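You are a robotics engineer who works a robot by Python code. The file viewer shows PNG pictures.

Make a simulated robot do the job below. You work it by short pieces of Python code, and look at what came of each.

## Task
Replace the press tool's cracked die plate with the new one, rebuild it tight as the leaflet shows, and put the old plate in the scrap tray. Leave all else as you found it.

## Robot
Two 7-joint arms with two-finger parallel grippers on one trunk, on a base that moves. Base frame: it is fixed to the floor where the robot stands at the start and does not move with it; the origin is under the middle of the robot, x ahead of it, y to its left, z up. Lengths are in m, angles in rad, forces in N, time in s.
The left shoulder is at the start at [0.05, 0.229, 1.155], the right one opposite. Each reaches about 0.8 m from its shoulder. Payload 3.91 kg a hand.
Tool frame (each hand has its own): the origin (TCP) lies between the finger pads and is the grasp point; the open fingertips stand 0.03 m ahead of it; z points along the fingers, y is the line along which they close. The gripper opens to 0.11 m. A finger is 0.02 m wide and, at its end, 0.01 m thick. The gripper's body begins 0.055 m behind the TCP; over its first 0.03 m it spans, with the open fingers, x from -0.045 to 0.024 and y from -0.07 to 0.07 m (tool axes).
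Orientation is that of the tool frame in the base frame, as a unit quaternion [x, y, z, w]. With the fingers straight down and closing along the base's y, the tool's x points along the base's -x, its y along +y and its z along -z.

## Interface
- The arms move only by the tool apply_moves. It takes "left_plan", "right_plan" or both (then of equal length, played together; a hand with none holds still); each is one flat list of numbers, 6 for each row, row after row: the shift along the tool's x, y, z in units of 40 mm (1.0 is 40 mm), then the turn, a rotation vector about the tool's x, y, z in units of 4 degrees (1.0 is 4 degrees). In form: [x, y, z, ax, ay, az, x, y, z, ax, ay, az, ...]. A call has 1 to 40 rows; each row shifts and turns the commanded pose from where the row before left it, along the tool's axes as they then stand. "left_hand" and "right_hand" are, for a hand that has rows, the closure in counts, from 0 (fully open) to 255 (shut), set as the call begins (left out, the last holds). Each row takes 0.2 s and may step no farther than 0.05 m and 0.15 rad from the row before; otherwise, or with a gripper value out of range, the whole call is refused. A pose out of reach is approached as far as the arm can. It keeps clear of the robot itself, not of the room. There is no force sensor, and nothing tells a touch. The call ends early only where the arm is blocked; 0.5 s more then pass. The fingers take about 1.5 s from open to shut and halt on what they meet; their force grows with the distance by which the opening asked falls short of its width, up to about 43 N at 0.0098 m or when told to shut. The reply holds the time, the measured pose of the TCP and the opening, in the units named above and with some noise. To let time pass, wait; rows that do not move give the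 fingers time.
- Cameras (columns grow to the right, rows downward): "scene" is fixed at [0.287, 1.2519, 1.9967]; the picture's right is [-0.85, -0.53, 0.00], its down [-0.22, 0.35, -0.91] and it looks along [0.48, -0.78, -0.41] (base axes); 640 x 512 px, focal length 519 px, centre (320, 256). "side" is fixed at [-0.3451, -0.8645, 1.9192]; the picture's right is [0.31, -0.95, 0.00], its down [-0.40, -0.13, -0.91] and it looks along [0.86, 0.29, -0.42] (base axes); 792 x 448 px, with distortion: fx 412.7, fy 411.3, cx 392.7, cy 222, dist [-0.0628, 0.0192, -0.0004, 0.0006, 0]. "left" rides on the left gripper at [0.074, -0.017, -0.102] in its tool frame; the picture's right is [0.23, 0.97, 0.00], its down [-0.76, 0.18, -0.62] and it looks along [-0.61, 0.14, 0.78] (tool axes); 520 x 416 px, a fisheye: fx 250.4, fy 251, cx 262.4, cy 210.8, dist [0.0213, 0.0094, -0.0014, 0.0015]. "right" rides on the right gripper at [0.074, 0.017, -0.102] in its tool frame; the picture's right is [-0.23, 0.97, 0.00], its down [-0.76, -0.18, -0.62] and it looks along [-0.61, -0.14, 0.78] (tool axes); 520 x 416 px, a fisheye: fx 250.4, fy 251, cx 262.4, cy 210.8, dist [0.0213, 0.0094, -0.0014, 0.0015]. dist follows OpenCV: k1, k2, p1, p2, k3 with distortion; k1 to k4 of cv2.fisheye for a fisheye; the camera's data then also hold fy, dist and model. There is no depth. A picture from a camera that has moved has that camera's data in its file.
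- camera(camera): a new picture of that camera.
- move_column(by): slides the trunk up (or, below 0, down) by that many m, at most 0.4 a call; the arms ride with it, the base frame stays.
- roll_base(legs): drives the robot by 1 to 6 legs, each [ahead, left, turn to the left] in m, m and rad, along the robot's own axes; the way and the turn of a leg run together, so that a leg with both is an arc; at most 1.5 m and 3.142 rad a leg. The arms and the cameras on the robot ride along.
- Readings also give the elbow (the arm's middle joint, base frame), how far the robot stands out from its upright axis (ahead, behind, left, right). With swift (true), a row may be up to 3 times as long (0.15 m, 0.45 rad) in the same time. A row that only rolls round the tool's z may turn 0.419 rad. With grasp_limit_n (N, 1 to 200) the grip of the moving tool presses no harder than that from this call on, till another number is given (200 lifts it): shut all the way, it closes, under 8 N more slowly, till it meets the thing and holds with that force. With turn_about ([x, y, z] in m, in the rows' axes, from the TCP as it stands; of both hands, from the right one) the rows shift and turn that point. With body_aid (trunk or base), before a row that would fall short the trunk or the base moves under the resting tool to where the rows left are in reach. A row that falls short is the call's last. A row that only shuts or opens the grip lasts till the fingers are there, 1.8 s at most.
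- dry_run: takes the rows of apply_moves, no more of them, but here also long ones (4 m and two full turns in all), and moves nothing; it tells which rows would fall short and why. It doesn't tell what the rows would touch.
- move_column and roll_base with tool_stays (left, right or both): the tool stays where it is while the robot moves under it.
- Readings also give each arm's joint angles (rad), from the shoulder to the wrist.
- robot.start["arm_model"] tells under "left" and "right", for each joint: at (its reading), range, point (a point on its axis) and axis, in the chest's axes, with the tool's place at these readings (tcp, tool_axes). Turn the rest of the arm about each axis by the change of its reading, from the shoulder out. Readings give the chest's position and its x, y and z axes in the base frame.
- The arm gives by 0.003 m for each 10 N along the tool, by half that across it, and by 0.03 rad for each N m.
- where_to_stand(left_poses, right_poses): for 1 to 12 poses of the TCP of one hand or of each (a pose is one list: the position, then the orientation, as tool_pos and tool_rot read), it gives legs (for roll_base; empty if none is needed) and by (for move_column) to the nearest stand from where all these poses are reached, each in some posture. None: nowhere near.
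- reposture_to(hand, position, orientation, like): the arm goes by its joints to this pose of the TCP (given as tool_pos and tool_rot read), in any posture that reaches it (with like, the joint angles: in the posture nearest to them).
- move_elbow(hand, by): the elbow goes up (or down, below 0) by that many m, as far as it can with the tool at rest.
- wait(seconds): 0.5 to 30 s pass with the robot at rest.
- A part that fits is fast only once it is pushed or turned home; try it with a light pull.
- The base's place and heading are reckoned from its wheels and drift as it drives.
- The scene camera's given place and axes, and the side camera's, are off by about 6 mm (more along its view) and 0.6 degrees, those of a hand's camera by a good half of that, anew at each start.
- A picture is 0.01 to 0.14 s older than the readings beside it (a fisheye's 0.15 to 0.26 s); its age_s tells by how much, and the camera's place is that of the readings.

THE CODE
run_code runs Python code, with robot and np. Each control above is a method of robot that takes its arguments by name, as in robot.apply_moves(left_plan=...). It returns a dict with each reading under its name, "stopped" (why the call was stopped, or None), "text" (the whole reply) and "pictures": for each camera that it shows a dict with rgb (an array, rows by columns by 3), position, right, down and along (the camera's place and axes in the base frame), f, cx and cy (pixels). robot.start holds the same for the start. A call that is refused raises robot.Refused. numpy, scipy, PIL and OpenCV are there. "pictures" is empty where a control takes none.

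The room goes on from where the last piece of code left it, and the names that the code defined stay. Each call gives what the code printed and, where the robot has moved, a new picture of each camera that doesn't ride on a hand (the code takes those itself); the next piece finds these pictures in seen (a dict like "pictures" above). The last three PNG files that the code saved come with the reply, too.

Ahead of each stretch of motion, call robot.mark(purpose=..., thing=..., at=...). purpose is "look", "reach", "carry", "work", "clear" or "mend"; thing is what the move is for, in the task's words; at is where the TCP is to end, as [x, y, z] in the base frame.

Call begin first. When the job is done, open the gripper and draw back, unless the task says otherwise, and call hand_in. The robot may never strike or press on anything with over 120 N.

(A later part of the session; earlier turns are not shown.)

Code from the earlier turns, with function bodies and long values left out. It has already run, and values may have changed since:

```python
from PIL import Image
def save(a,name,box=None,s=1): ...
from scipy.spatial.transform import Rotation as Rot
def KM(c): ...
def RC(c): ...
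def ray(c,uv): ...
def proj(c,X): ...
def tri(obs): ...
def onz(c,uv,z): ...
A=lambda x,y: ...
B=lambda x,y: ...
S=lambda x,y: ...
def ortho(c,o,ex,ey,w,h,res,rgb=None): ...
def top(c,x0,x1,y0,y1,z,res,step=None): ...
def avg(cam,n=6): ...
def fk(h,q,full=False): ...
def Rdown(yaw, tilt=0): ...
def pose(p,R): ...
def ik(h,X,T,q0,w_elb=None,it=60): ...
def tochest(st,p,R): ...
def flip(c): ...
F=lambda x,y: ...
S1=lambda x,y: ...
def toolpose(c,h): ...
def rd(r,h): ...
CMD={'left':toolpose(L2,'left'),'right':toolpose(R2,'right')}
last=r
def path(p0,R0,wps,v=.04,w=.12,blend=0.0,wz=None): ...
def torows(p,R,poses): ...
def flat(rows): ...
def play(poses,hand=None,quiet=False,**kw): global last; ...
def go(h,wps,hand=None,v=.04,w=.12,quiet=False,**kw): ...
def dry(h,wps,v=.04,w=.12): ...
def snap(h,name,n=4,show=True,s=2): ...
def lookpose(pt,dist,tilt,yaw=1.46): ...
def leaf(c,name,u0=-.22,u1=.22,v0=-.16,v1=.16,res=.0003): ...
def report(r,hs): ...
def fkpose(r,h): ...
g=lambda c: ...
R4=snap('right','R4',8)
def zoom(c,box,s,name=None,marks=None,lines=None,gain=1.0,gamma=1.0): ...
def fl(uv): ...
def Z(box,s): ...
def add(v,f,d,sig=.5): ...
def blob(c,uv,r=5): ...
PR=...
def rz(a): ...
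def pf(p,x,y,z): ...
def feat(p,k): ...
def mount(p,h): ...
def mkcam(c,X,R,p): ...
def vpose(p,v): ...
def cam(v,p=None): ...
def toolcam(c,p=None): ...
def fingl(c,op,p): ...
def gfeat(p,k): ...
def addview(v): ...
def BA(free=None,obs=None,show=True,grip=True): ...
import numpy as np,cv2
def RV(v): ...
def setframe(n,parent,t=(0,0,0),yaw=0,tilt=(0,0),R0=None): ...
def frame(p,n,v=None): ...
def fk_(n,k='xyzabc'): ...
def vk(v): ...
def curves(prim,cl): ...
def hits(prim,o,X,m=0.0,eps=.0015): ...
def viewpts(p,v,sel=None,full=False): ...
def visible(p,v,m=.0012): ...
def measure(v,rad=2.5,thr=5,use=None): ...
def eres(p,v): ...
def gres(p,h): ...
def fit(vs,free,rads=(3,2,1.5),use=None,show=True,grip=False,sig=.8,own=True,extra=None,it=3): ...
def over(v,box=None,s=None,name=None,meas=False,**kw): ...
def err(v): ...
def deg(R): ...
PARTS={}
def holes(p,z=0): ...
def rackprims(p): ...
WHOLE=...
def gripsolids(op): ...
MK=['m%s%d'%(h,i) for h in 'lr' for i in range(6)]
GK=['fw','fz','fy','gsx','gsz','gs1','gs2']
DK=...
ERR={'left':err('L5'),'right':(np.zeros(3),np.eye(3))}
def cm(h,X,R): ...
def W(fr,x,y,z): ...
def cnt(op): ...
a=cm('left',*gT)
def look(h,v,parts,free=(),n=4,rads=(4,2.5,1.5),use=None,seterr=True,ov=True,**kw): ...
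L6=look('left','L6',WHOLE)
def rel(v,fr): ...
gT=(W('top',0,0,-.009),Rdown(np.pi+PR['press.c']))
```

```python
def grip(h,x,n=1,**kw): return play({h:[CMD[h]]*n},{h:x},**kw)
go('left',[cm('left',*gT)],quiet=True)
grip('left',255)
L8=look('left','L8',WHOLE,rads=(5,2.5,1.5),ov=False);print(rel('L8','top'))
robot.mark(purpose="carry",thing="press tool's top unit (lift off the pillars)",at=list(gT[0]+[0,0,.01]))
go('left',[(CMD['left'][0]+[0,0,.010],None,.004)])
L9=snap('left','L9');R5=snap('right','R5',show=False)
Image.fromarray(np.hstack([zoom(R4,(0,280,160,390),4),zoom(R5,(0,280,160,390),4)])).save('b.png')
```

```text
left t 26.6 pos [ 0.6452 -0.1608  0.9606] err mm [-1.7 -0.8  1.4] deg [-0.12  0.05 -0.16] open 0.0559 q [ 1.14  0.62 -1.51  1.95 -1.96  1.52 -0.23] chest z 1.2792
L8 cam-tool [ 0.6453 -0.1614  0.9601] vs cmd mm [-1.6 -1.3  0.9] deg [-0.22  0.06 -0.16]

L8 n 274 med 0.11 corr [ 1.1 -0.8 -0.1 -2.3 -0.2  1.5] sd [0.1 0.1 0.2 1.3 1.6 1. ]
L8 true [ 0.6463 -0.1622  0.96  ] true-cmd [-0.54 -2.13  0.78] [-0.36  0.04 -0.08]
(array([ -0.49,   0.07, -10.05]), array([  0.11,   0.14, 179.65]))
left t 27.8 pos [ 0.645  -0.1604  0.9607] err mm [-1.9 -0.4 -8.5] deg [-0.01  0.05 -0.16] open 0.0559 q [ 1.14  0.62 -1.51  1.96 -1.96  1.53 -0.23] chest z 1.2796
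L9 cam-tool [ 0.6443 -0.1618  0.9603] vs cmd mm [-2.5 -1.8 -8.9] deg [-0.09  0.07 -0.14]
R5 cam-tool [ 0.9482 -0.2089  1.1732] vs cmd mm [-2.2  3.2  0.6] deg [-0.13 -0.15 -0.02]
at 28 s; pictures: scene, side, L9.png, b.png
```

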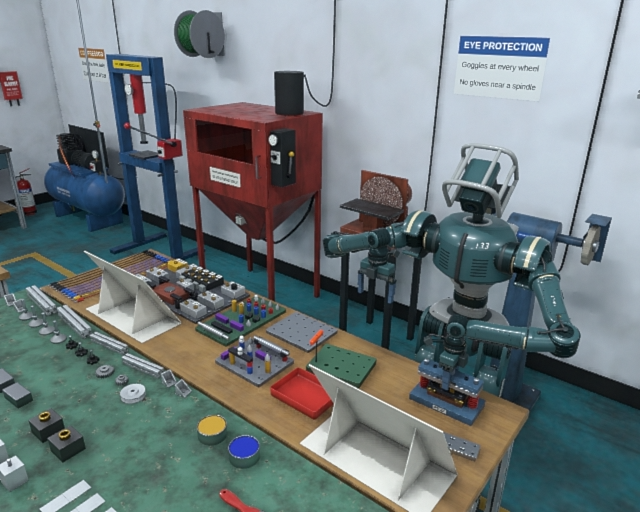

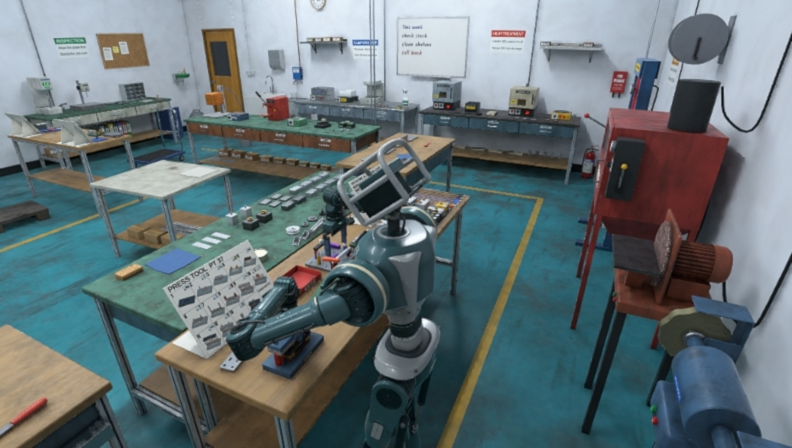

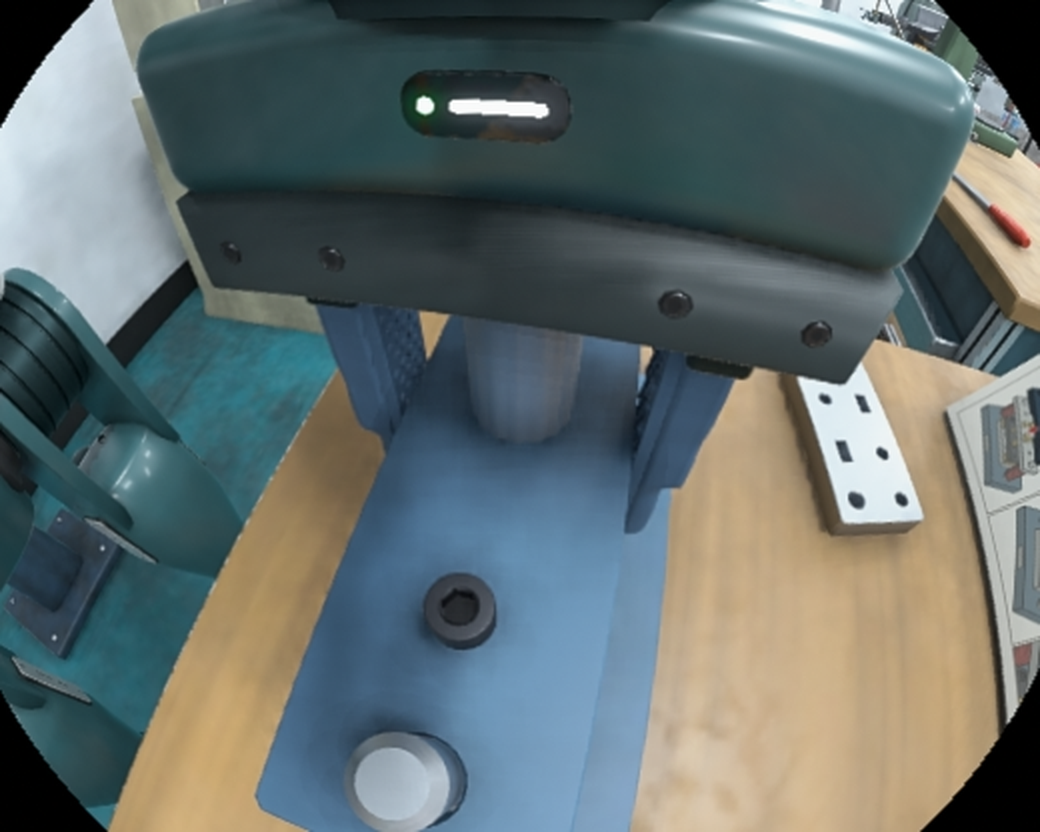

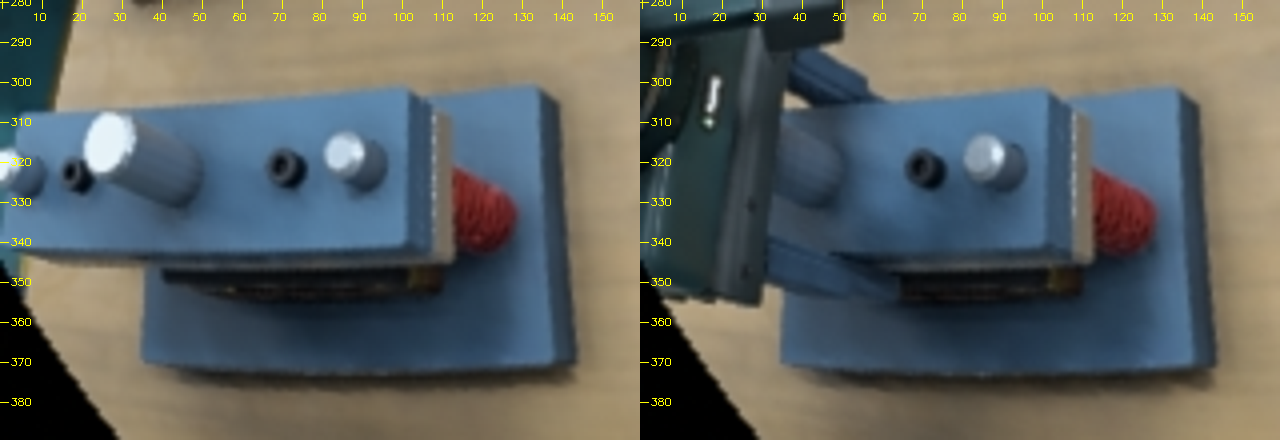

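```python
go('left',[(CMD['left'][0]+[0,0,.004],None,.002)])
L10=look('left','L10',WHOLE,free=['top.z'],rads=(5,2.5,1.5),ov=False,seterr=False);print(rel('L10','press'),rel('L8','press'))
R5=snap('right','R5',show=False)
Image.fromarray(np.hstack([zoom(R4,(0,280,160,390),4),zoom(R5,(0,280,160,390),4)])).save('b.png')
```

```text
left t 28.8 pos [ 0.6441 -0.1602  0.9644] err mm [-2.8 -0.2 -8.8] deg [-0.01  0.05 -0.16] open 0.0559 q [ 1.15  0.62 -1.5   1.96 -1.96  1.53 -0.23] chest z 1.2799
L10 cam-tool [ 0.6432 -0.1589  0.9645] vs cmd mm [-3.7  1.2 -8.8] deg [-0.12  0.15 -0.08]
top.z=91.89(1.03)
L10 n 109 med 0.83 corr [ 2.9 -3.   3.   6.5  3.  -0.3] sd [0.2 0.2 0.5 2.5 3.2 2.2]
L10 true [ 0.6461 -0.1619  0.9675] true-cmd [-0.75 -1.82 -5.75] [ 0.25  0.32 -0.1 ]
(array([-1.14,  0.53, 92.53]), array([ -0.46,  -0.2 , 179.62])) (array([-0.91,  0.24, 85.06]), array([  0.11,   0.14, 179.65]))
R5 cam-tool [ 0.9479 -0.2089  1.173 ] vs cmd mm [-2.4  3.2  0.4] deg [-0.13 -0.15  0.  ]
at 29 s; pictures: scene, side, b.png
```

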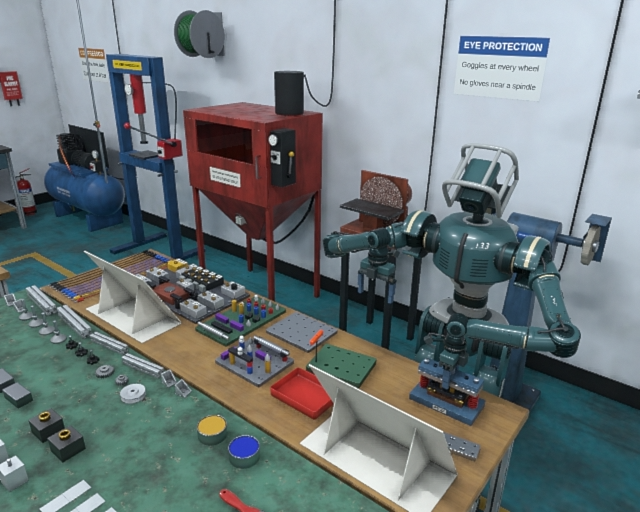

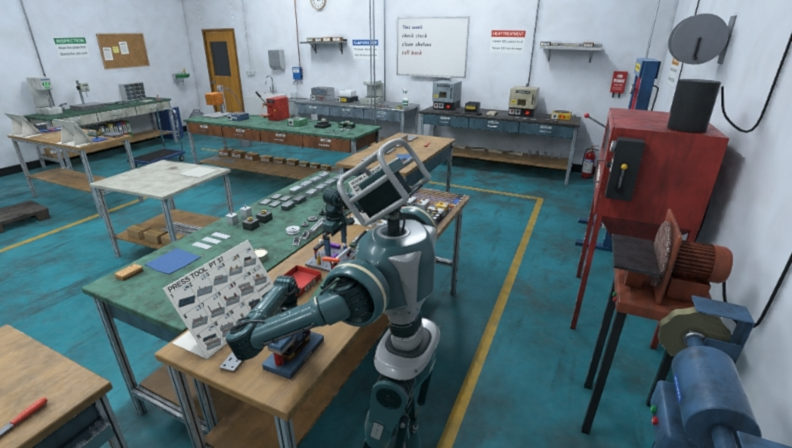

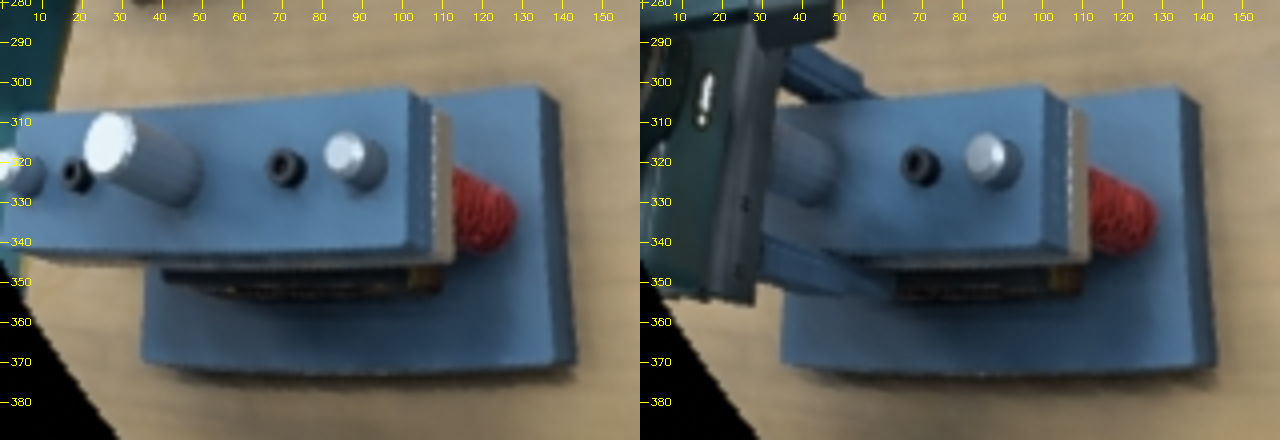

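```python
PR['top.z']=.09512
def attach(n,fr,v):
    X,R=vpose(PR,v);t,Q=frame(PR,fr,v);setframe(n,'tool',R.T@(t-X),R0=R.T@Q)
attach('topH','top','L8')
LOW=[('base','press'),('pillars','press'),('springs','press'),('stack','press'),('die','new'),('rack','rack')]
e,E=ERR['left'];ERR['left']=(e+[0,0,-.0098],E)
robot.mark(purpose="carry",thing="press tool's top unit (lift off the pillars)",at=list(gT[0]+[0,0,.07]))
go('left',[(CMD['left'][0]+[0,0,.028],None,.007)])
L11=look('left','L11',LOW+[('top','topH')],free=fk_('topH'),rads=(5,2.5,1.5));print(rel('L11','press'))
R5=snap('right','R5',show=False)
Image.fromarray(np.hstack([zoom(R4,(0,280,160,390),4),zoom(R5,(0,280,160,390),4)])).save('b.png')
```

```text
left t 30.1 pos [ 0.6452 -0.1615  1.0006] err mm [-1.7 -1.5 -0.6] deg [-0.01  0.05 -0.16] open 0.0559 q [ 1.21  0.63 -1.46  2.   -1.88  1.6  -0.21] chest z 1.2799
L11 cam-tool [ 0.6429 -0.1609  0.9992] vs cmd mm [-4.  -0.9 -2. ] deg [-0.11 -0.01 -0.11]
topH.x=0.56(0.11) topH.y=-0.08(0.21) topH.z=-10.13(0.70) topH.a=17.92(10.45) topH.b=5.12(9.09) topH.c=1.90(3.51)
L11 n 346 med 0.10 corr [ 2.2 -0.7 -1.2 -4.8 -3.5 -0.3] sd [0.6 0.4 0.7 2.6 2.5 1.6]
L11 true [ 0.6451 -0.1616  0.998 ] true-cmd [-1.8  -1.54 -3.2 ] [-0.39 -0.21 -0.13]
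(array([ -2.21,   0.71, 123.08]), array([  0.12,   0.4 , 179.6 ]))
R5 cam-tool [ 0.9481 -0.209   1.1728] vs cmd mm [-2.3  3.1  0.2] deg [-0.13 -0.15 -0.01]
at 30 s; pictures: scene, side, L11o.png, b.png
```

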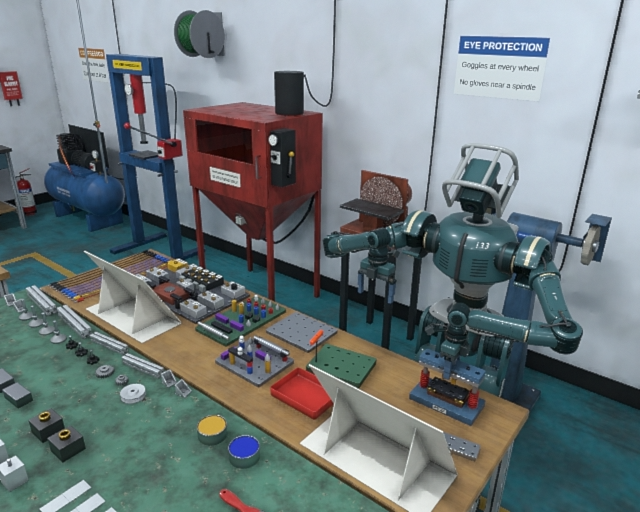

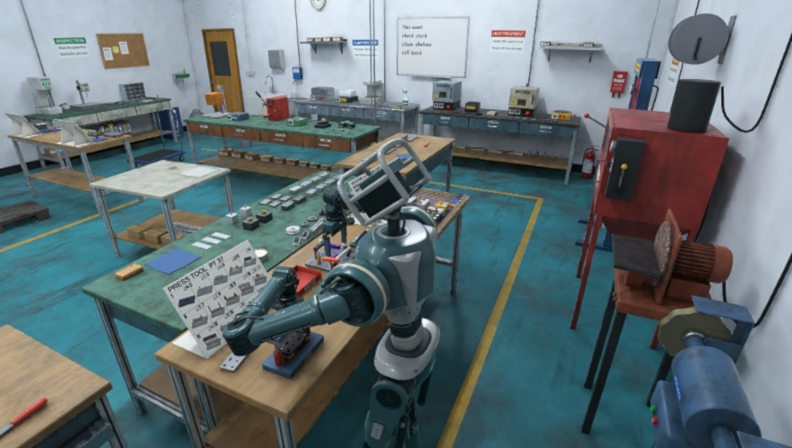

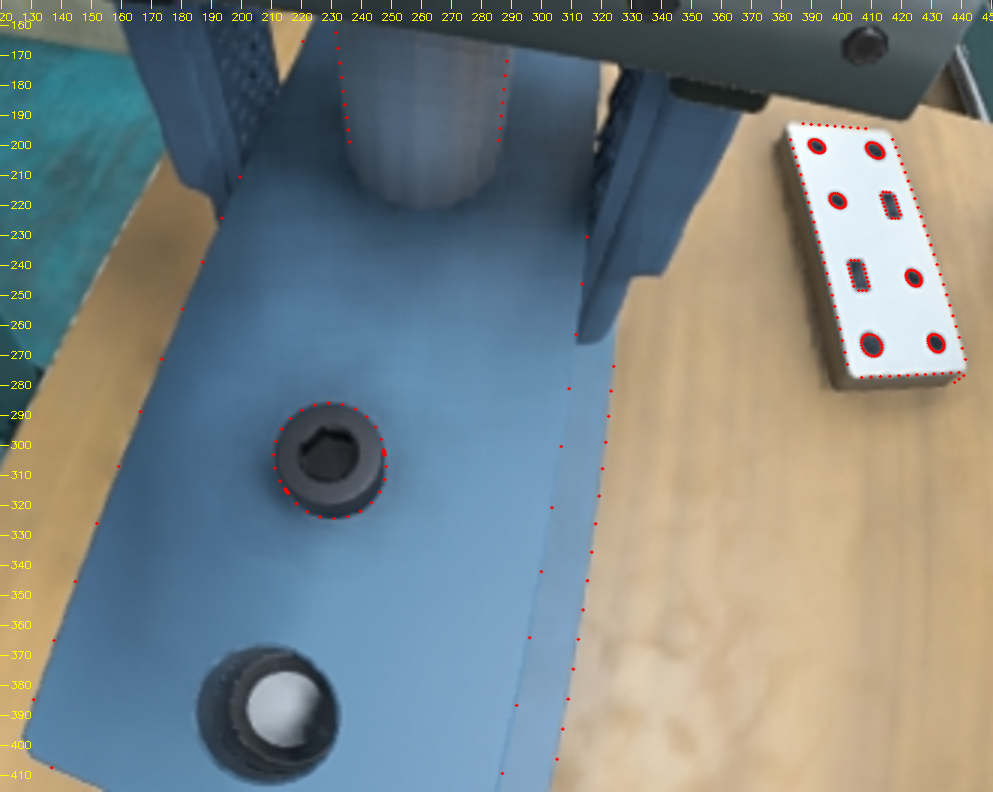

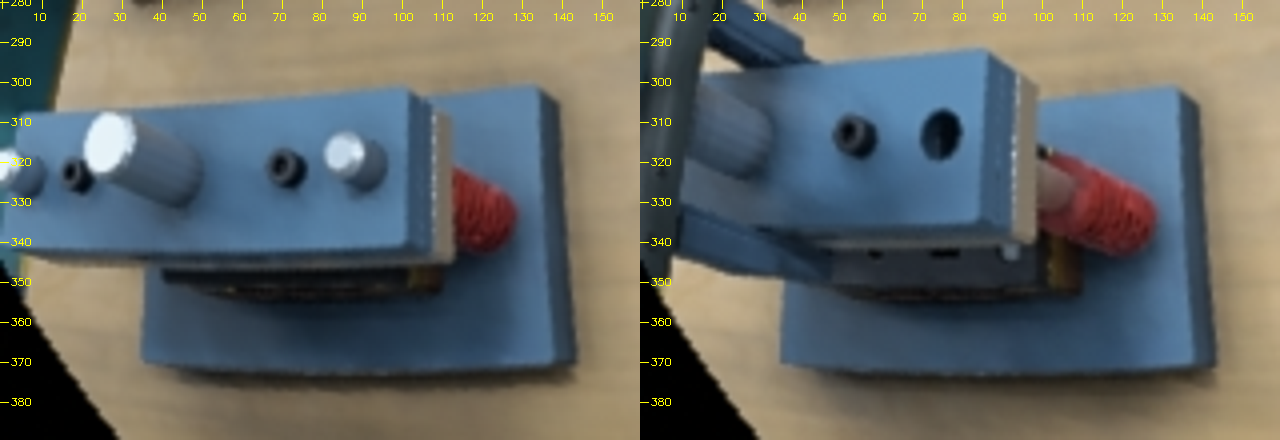

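```python
go('left',[(CMD['left'][0]+[0.001,0,.024],None,.008)])
PR['phr']=.0087
PARTS['top']=lambda p:[('box',0,0,-p['tt'],0,p['tx'],p['ty'],'tv'),('box',0,0,-p['tt']-p['ht'],-p['tt'],p['tx'],p['ty'],'bv'),('cyl',0,0,0,p['kh']-.0015,p['kr'],'Ts')]+[('cyl',s*p['sx'],0,0,p['shh'],p['shr'],'Tbs') for s in(-1,1)]+[('hole',s*p['pil'],0,0,p['phr']) for s in(-1,1)]
L12=look('left','L12',LOW+[('top','topH')],free=fk_('topH')+['phr'],rads=(5,2.5,1.5));print(rel('L12','press'))
R5=snap('right','R5',show=False)
sc2=avg('scene',6);sd2=avg('side',6)
Image.fromarray(np.hstack([zoom(sc2,(400,330,500,430),7,gamma=.8),zoom(R5,(0,260,140,400),5)])).save('b.png')
```

```text
left t 32.3 pos [ 0.6473 -0.1605  1.0238] err mm [-0.6 -0.5 -1.4] deg [ 0.11  0.04 -0.16] open 0.0559 q [ 1.25  0.62 -1.42  2.02 -1.83  1.64 -0.19] chest z 1.2796
L12 cam-tool [ 0.6462 -0.1612  1.0238] vs cmd mm [-1.6 -1.1 -1.4] deg [-0.06  0.06 -0.23]
topH.x=0.77(0.08) topH.y=0.35(0.20) topH.z=-9.66(0.77) topH.a=24.82(9.94) topH.b=22.38(11.52) topH.c=-8.82(3.36) phr=8.21(0.08)
L12 n 364 med 0.12 corr [ 0.9  0.7  0.   1.1 -1.8  1.2] sd [0.6 0.5 0.7 2.6 2.5 1.6]
L12 true [ 0.6471 -0.1605  1.0238] true-cmd [-0.73 -0.41 -1.41] [-0.   -0.04 -0.16]
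(array([ -0.26,   2.03, 148.87]), array([ -0.25,   0.19, 179.56]))
R5 cam-tool [ 0.9493 -0.2095  1.1739] vs cmd mm [-1.   2.6  1.2] deg [-0.1  -0.12 -0.05]
at 32 s; pictures: scene, side, L12o.png, b.png
```

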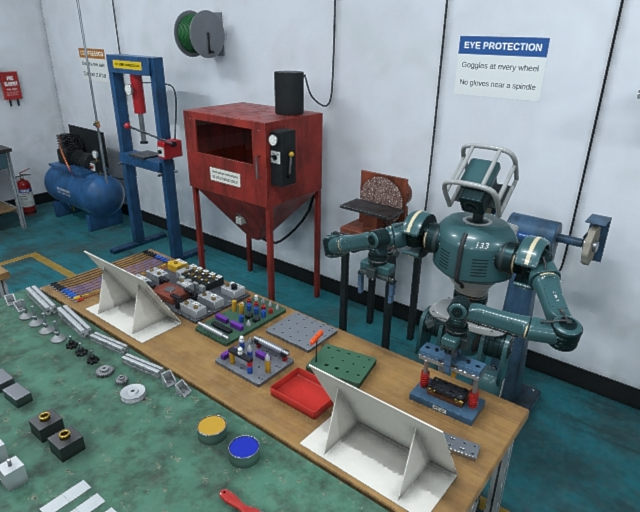

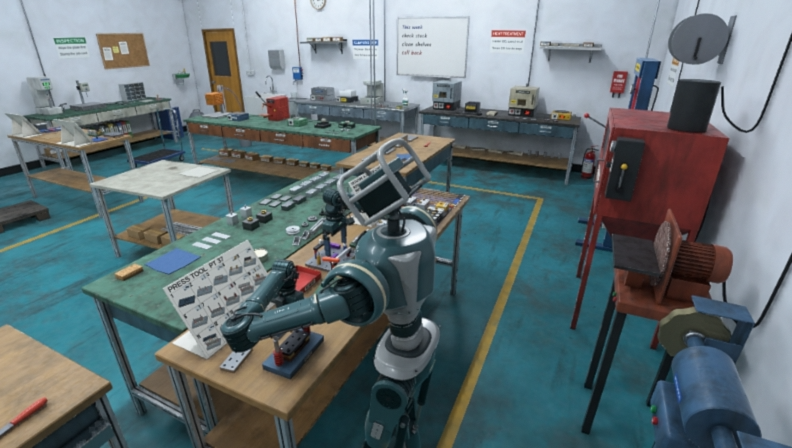

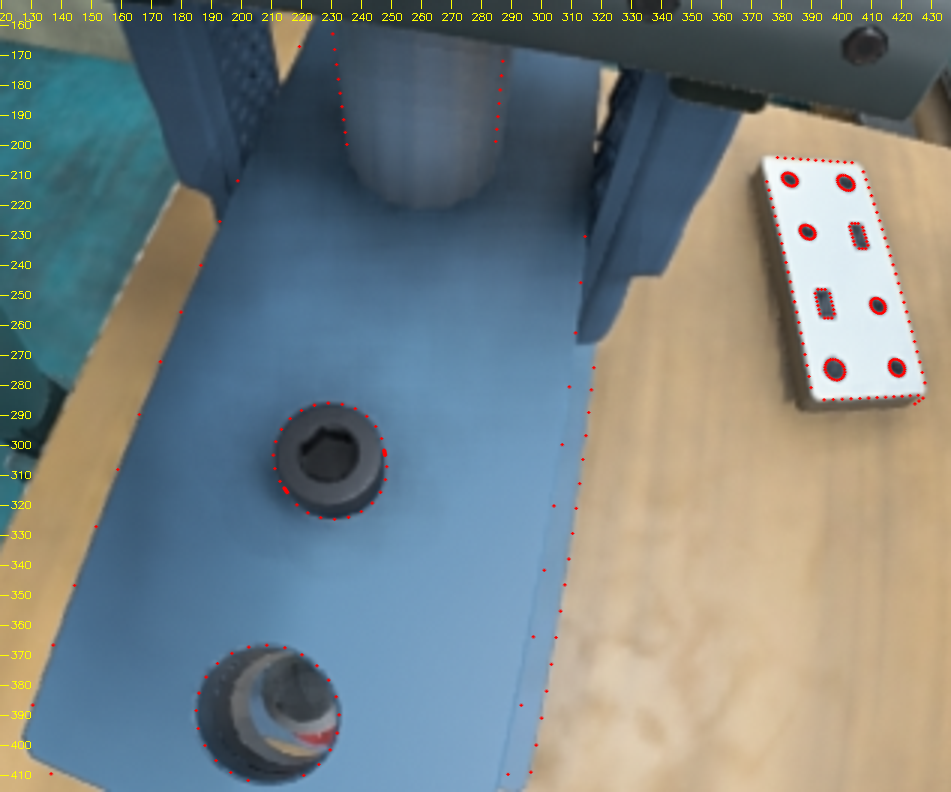

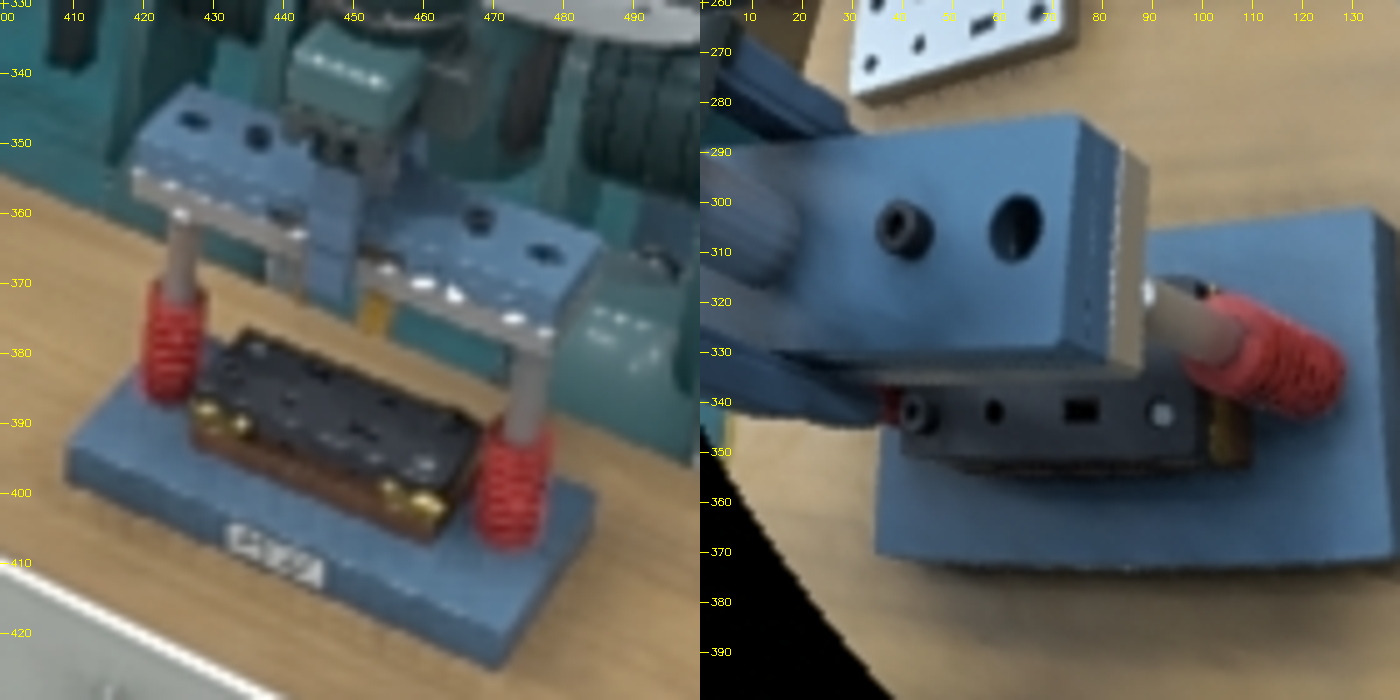

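```python
Rp=Rdown(np.pi-.10)
pk=np.array([.78,-.005,.851+.062-.010])
robot.mark(purpose="carry",thing="press tool's top unit (set aside on the bench)",at=list(pk))
c0=CMD['left'][0]
go('left',[(c0+[.005,.035,.006],None,.02),(c0+[.04,.09,.004],None,.03),(pk+[-.02,-.015,.075],Rp,.03),(pk+[0,0,.045],Rp,.025),(pk+[0,0,.016],Rp,.015)])
L13=snap('left','L13');R6=snap('right','R6',8,show=False);sc3=avg('scene',6);sd3=avg('side',6)
zoom(R6,(0,180,240,390),5,'b.png',gamma=.8)
```

```text
left t 35.8 pos [ 0.7794 -0.005   0.9205] err mm [-0.6  0.   1.5] deg [-0.34  0.13 -0.23] open 0.0559 q [ 1.21 -0.04 -1.49  0.78 -1.89  1.39 -0.72] chest z 1.2796
L13 cam-tool [ 0.7795 -0.0066  0.9206] vs cmd mm [-0.5 -1.6  1.6] deg [-0.36  0.11 -0.25]
R6 cam-tool [ 0.9487 -0.2081  1.1729] vs cmd mm [-1.7  4.   0.3] deg [-0.13 -0.09  0.02]
at 36 s; pictures: scene, side, L13.png, b.png
```

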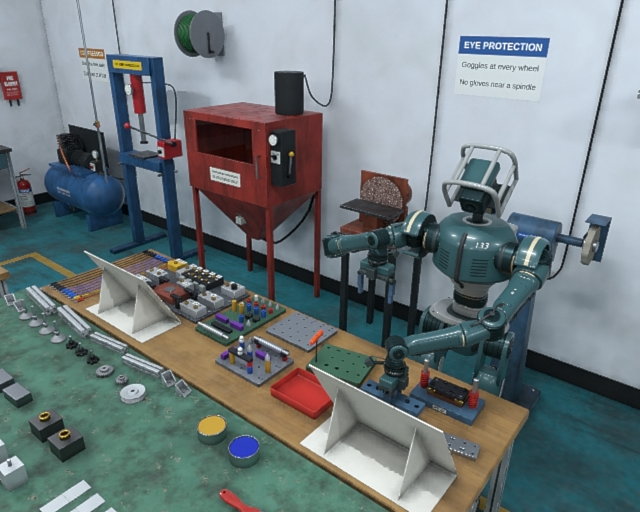

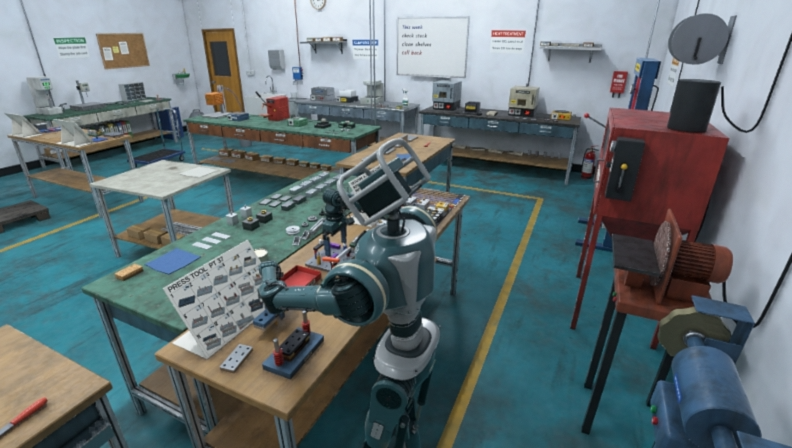

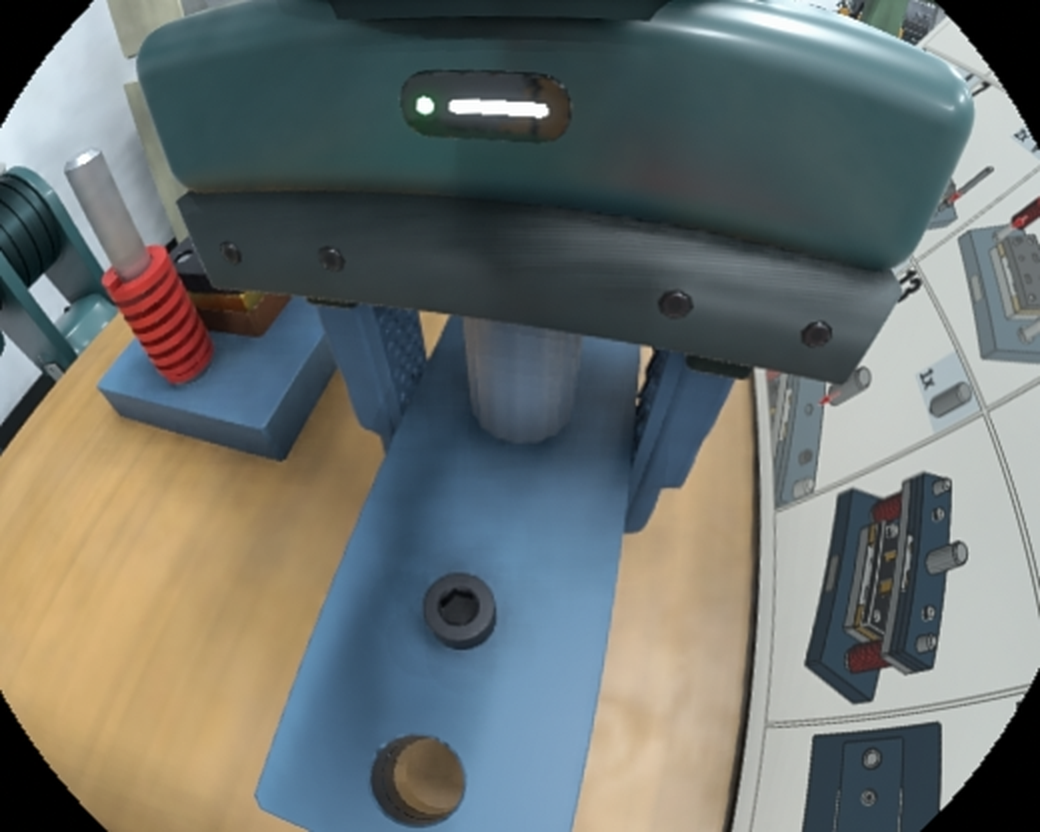

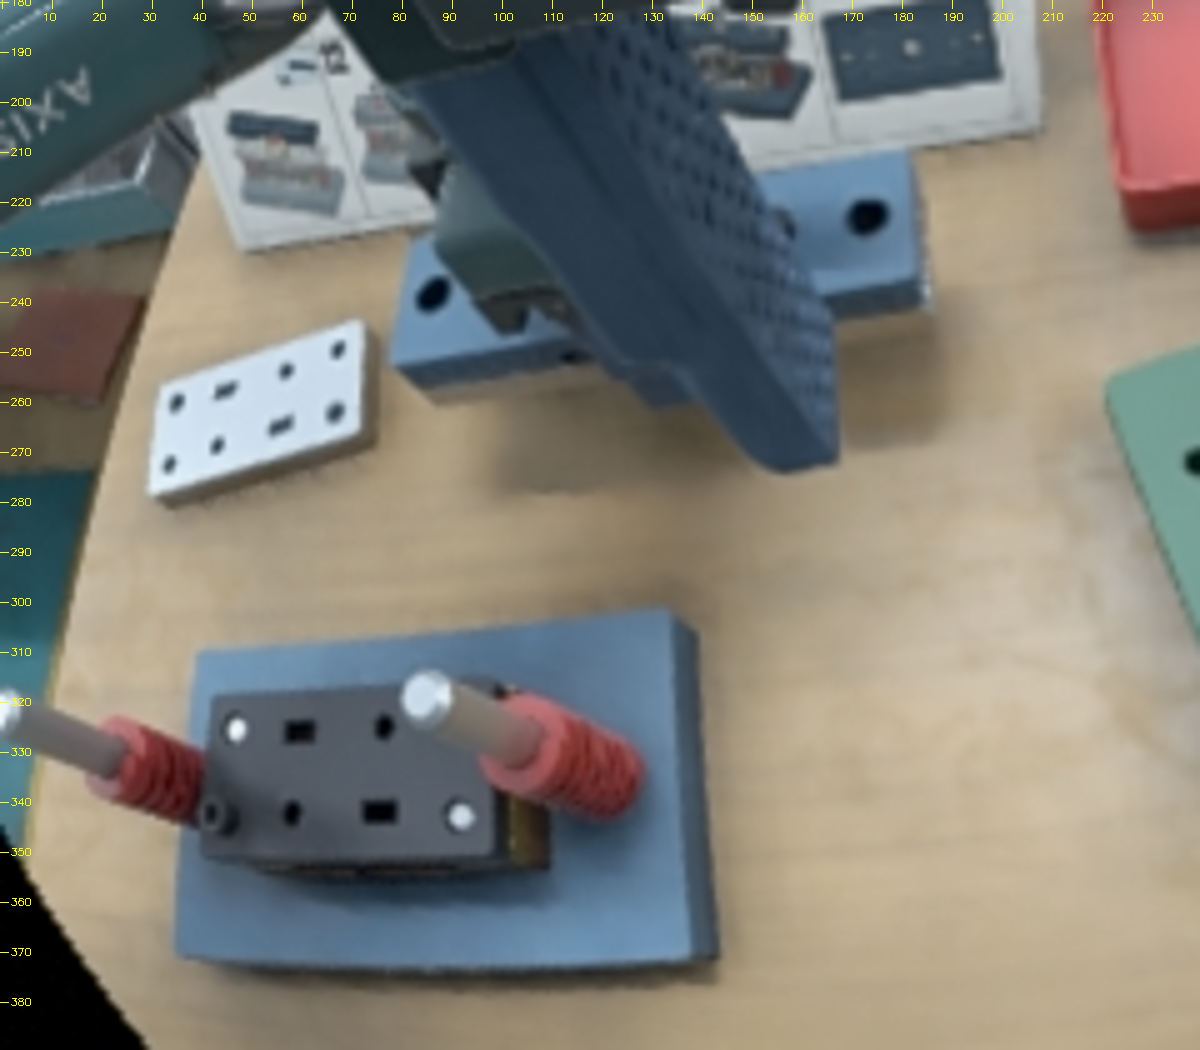

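```python
L13['parts']=LOW+[('top','topH')];addview('L13')
PARTS['base']=lambda p:[('box',0,0,-p['bt'],0,p['bx'],p['by'],'tvb')]
PR['bt']=.025
fit(['L13'],['bt'],rads=(6,4,2.5,1.5),use=['base','pillars']);over('L13',(20,60,190,240),7,gamma=.8)
print(vpose(PR,'L13')[0],deg(err('L13')[1]))
X,R=frame(PR,'topH','L12')
ref=proj(sc2,X+R@[PR['pil'],0,0]);off=np.array([427.3,346.6])-ref;print('off',off,np.array([477.3,365.7])-proj(sc2,X+R@[-PR['pil'],0,0]))
zoom(sc2,(415,340,490,400),14,'b.png',gamma=.8,marks=[(proj(sc2,np.array([X+R@[x,y,-z] for z in(.05,.06,.07)]))+off,(255,0,0)) for x,y in((-.0178-.0065,.0138+.003),(-.0178+.0065,.0138+.003),(.0189,.0138))])
```

```text
bt=23.95(0.65)
L13 n 60 med 0.16 corr [ 0.6  0.2  0.2  0.2 -2.1  2.4] sd [0.6 0.5 0.6 3.  2.9 2.8]
[ 0.7801 -0.0065  0.9208] [-0.3483 -0.0121 -0.1116]
off [-3.9334  4.8064] [-3.7821  4.5665]
at 36 s; pictures: L13o.png, b.png
```

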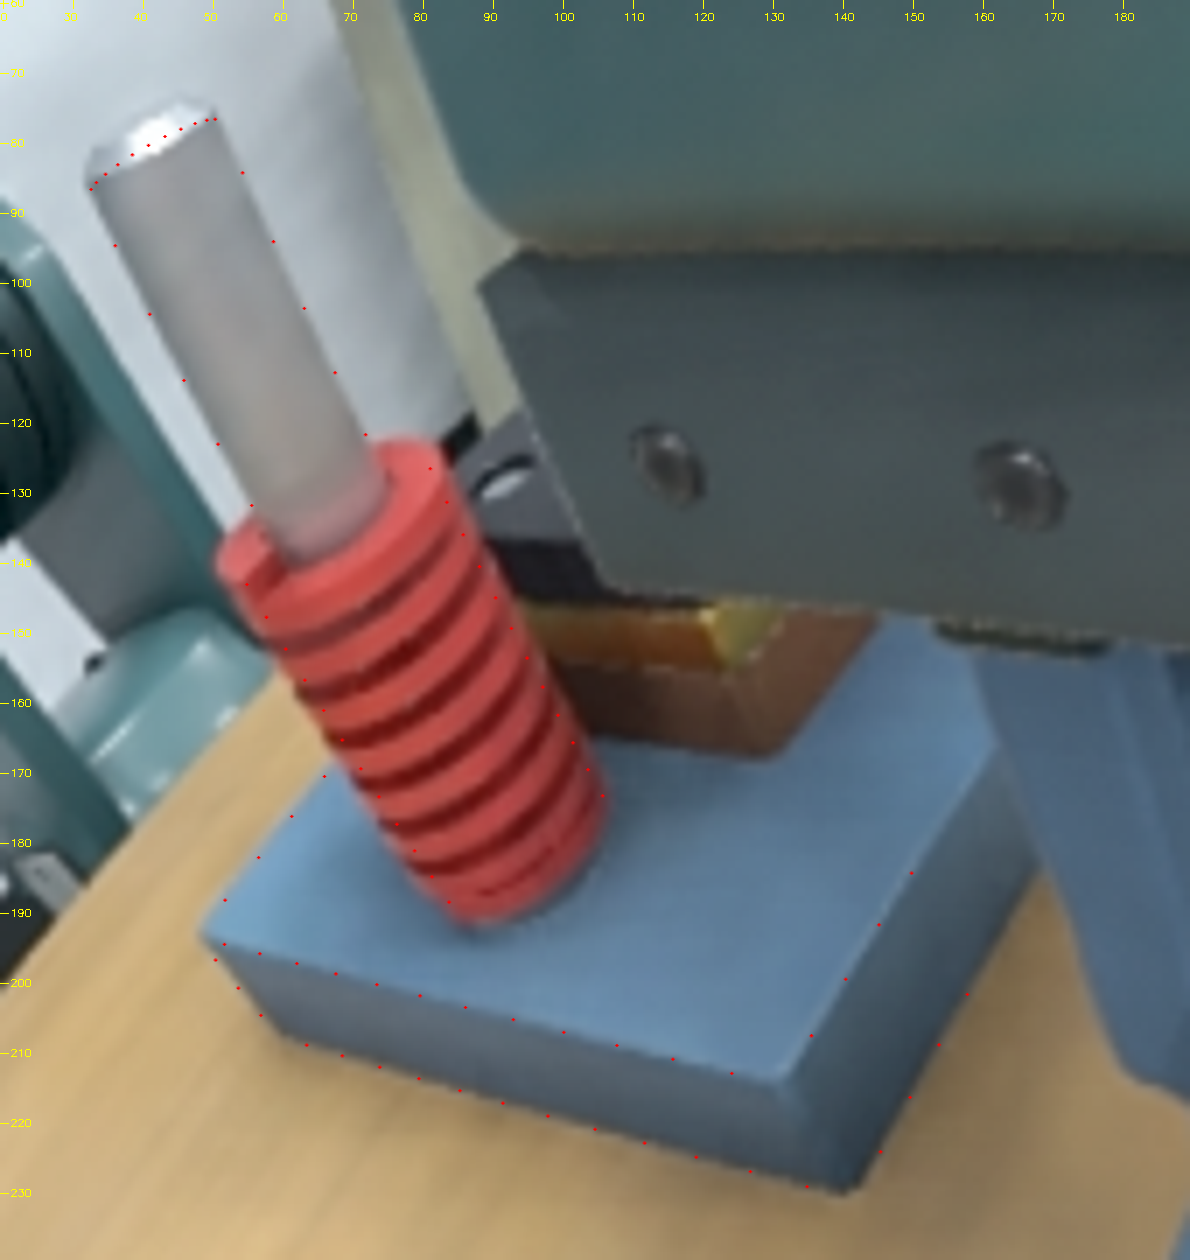

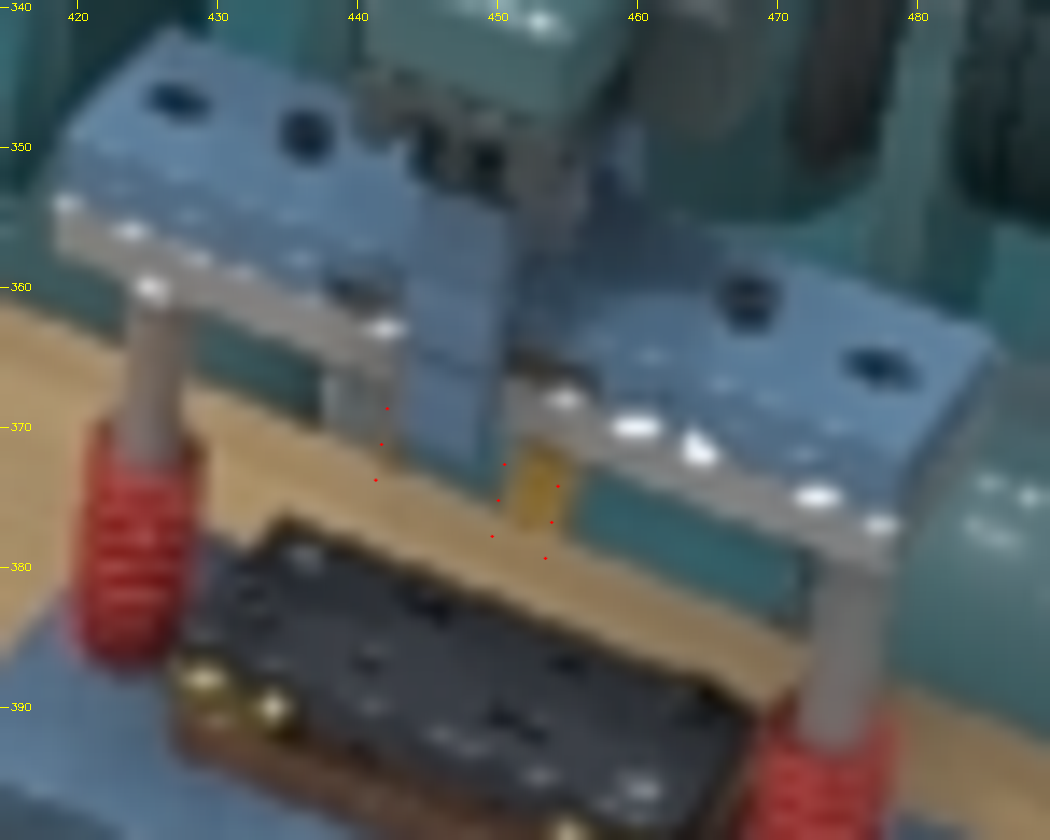

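```python
ERR['left']=err('L13')
a=cm('left',[.78,-.006,.9055],Rp)
go('left',[(a[0],a[1],.004)])
L14=look('left','L14',LOW+[('top','topH')],use=['base','pillars'],ov=False,seterr=False)
```

```text
left t 37.2 pos [ 0.7787 -0.0043  0.9049] err mm [-1.2  0.2  1.2] deg [-0.34  0.1  -0.34] open 0.0559 q [ 1.19 -0.06 -1.5   0.75 -1.9   1.35 -0.73] chest z 1.2796
L14 cam-tool [ 0.7785 -0.0057  0.9037] vs cmd mm [-1.4 -1.2 -0. ] deg [-0.35  0.   -0.3 ]

L14 n 58 med 0.13 corr [ 0.5 -2.   1.3 -2.3  0.9  4.6] sd [0.5 0.5 0.6 2.8 2.9 2.9]
L14 true [ 0.7791 -0.0077  0.905 ] true-cmd [-0.82 -3.19  1.27] [-0.48  0.05 -0.04]
at 37 s; pictures: scene, side
```

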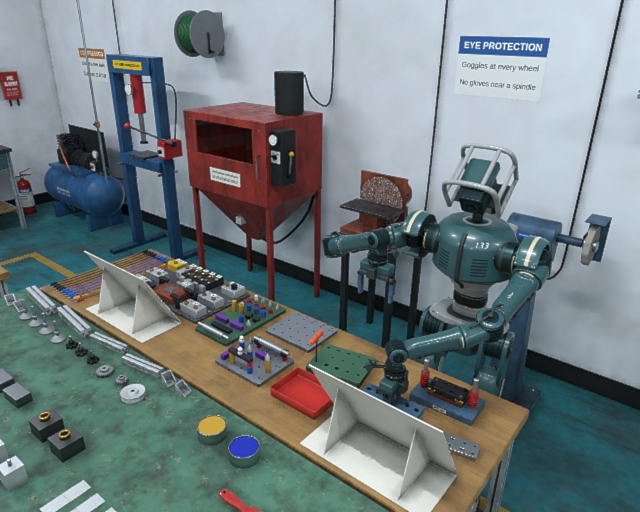

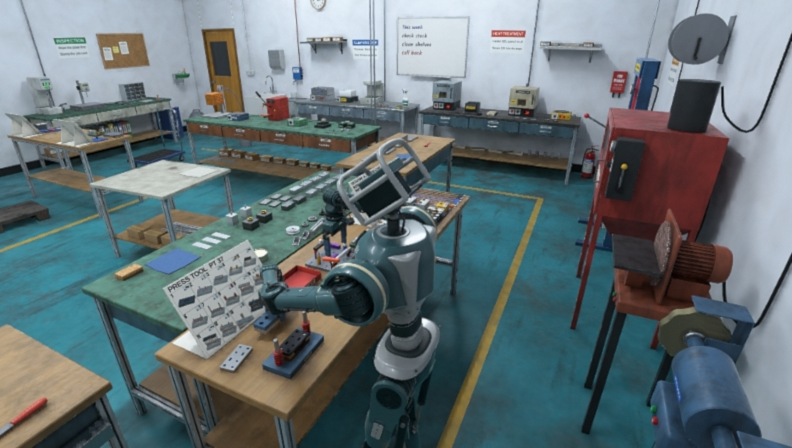

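```python
go('left',[(CMD['left'][0]+[0,0,-.004],None,.002)])
L15=look('left','L15',LOW+[('top','topH')],use=['base','pillars'],ov=False,seterr=False)
```

```text
left t 38.2 pos [ 0.7784 -0.0042  0.9044] err mm [-1.5  0.3  4.7] deg [-0.23 -0.02 -0.34] open 0.0559 q [ 1.19 -0.06 -1.5   0.75 -1.9   1.35 -0.74] chest z 1.2798
L15 cam-tool [ 0.7782 -0.0056  0.9033] vs cmd mm [-1.7 -1.1  3.5] deg [-0.35 -0.11 -0.31]

L15 n 59 med 0.14 corr [ 0.6 -2.3  0.5 -1.2  0.2  4.6] sd [0.5 0.5 0.6 2.8 2.9 2.9]
L15 true [ 0.7788 -0.0078  0.9038] true-cmd [-1.11 -3.32  4.06] [-0.42 -0.1  -0.05]
at 38 s; pictures: scene, side
```

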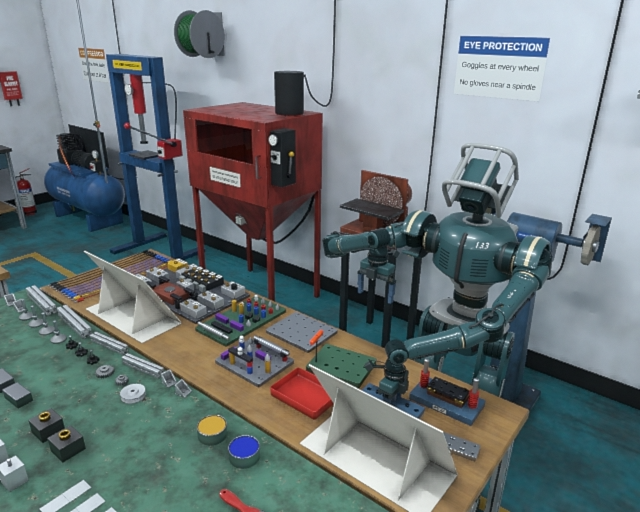

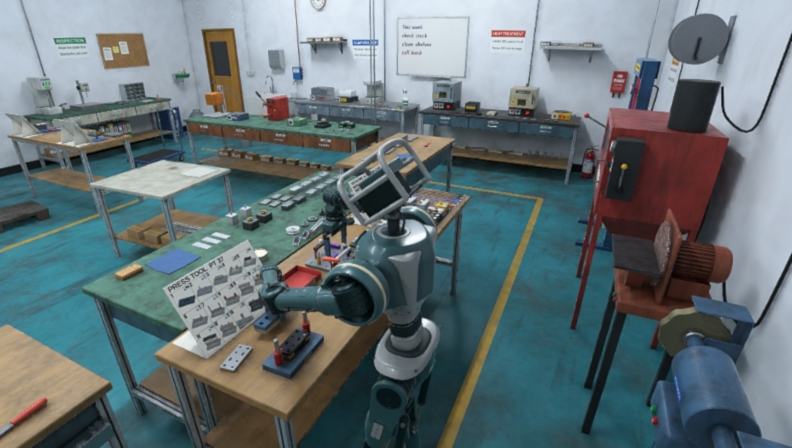

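```python
PARK=dict(cmd=CMD['left'],rd=rd(last,'left'))
robot.mark(purpose="clear",thing="press tool's top unit",at=list(CMD['left'][0]+[0,0,.11]))
grip('left',cnt(.070))
X,R=frame(PR,'topH','L15');setframe('topP','world',X,np.arctan2(R[1,0],R[0,0]))
L16=look('left','L16',LOW+[('top','topP')],free=fk_('topP'),rads=(8,5,2.5,1.5),seterr=False)
```

```text
left t 39.7 pos [ 0.779  -0.0058  0.9002] err mm [-0.9 -1.3  0.5] deg [ 0.01  0.2  -0.34] open 0.07 q [ 1.18 -0.07 -1.51  0.72 -1.9   1.34 -0.74] chest z 1.2795
L16 cam-tool [ 0.7789 -0.0058  0.8995] vs cmd mm [-0.9 -1.3 -0.3] deg [ 0.01  0.17 -0.25]
topP.x=780.40(0.54) topP.y=-7.21(0.50) topP.z=914.04(0.73) topP.a=25.09(9.05) topP.b=-18.49(7.64) topP.c=-92.83(3.62)
L16 n 177 med 0.28 corr [ 0.4 -1.2  3.  -5.6  1.5  4.2] sd [0.5 0.5 0.6 2.9 2.9 2.9]
L16 true [ 0.7793 -0.007   0.9025] true-cmd [-0.59 -2.53  2.76] [-0.31  0.25 -0.01]
at 40 s; pictures: scene, side, L16o.png
```

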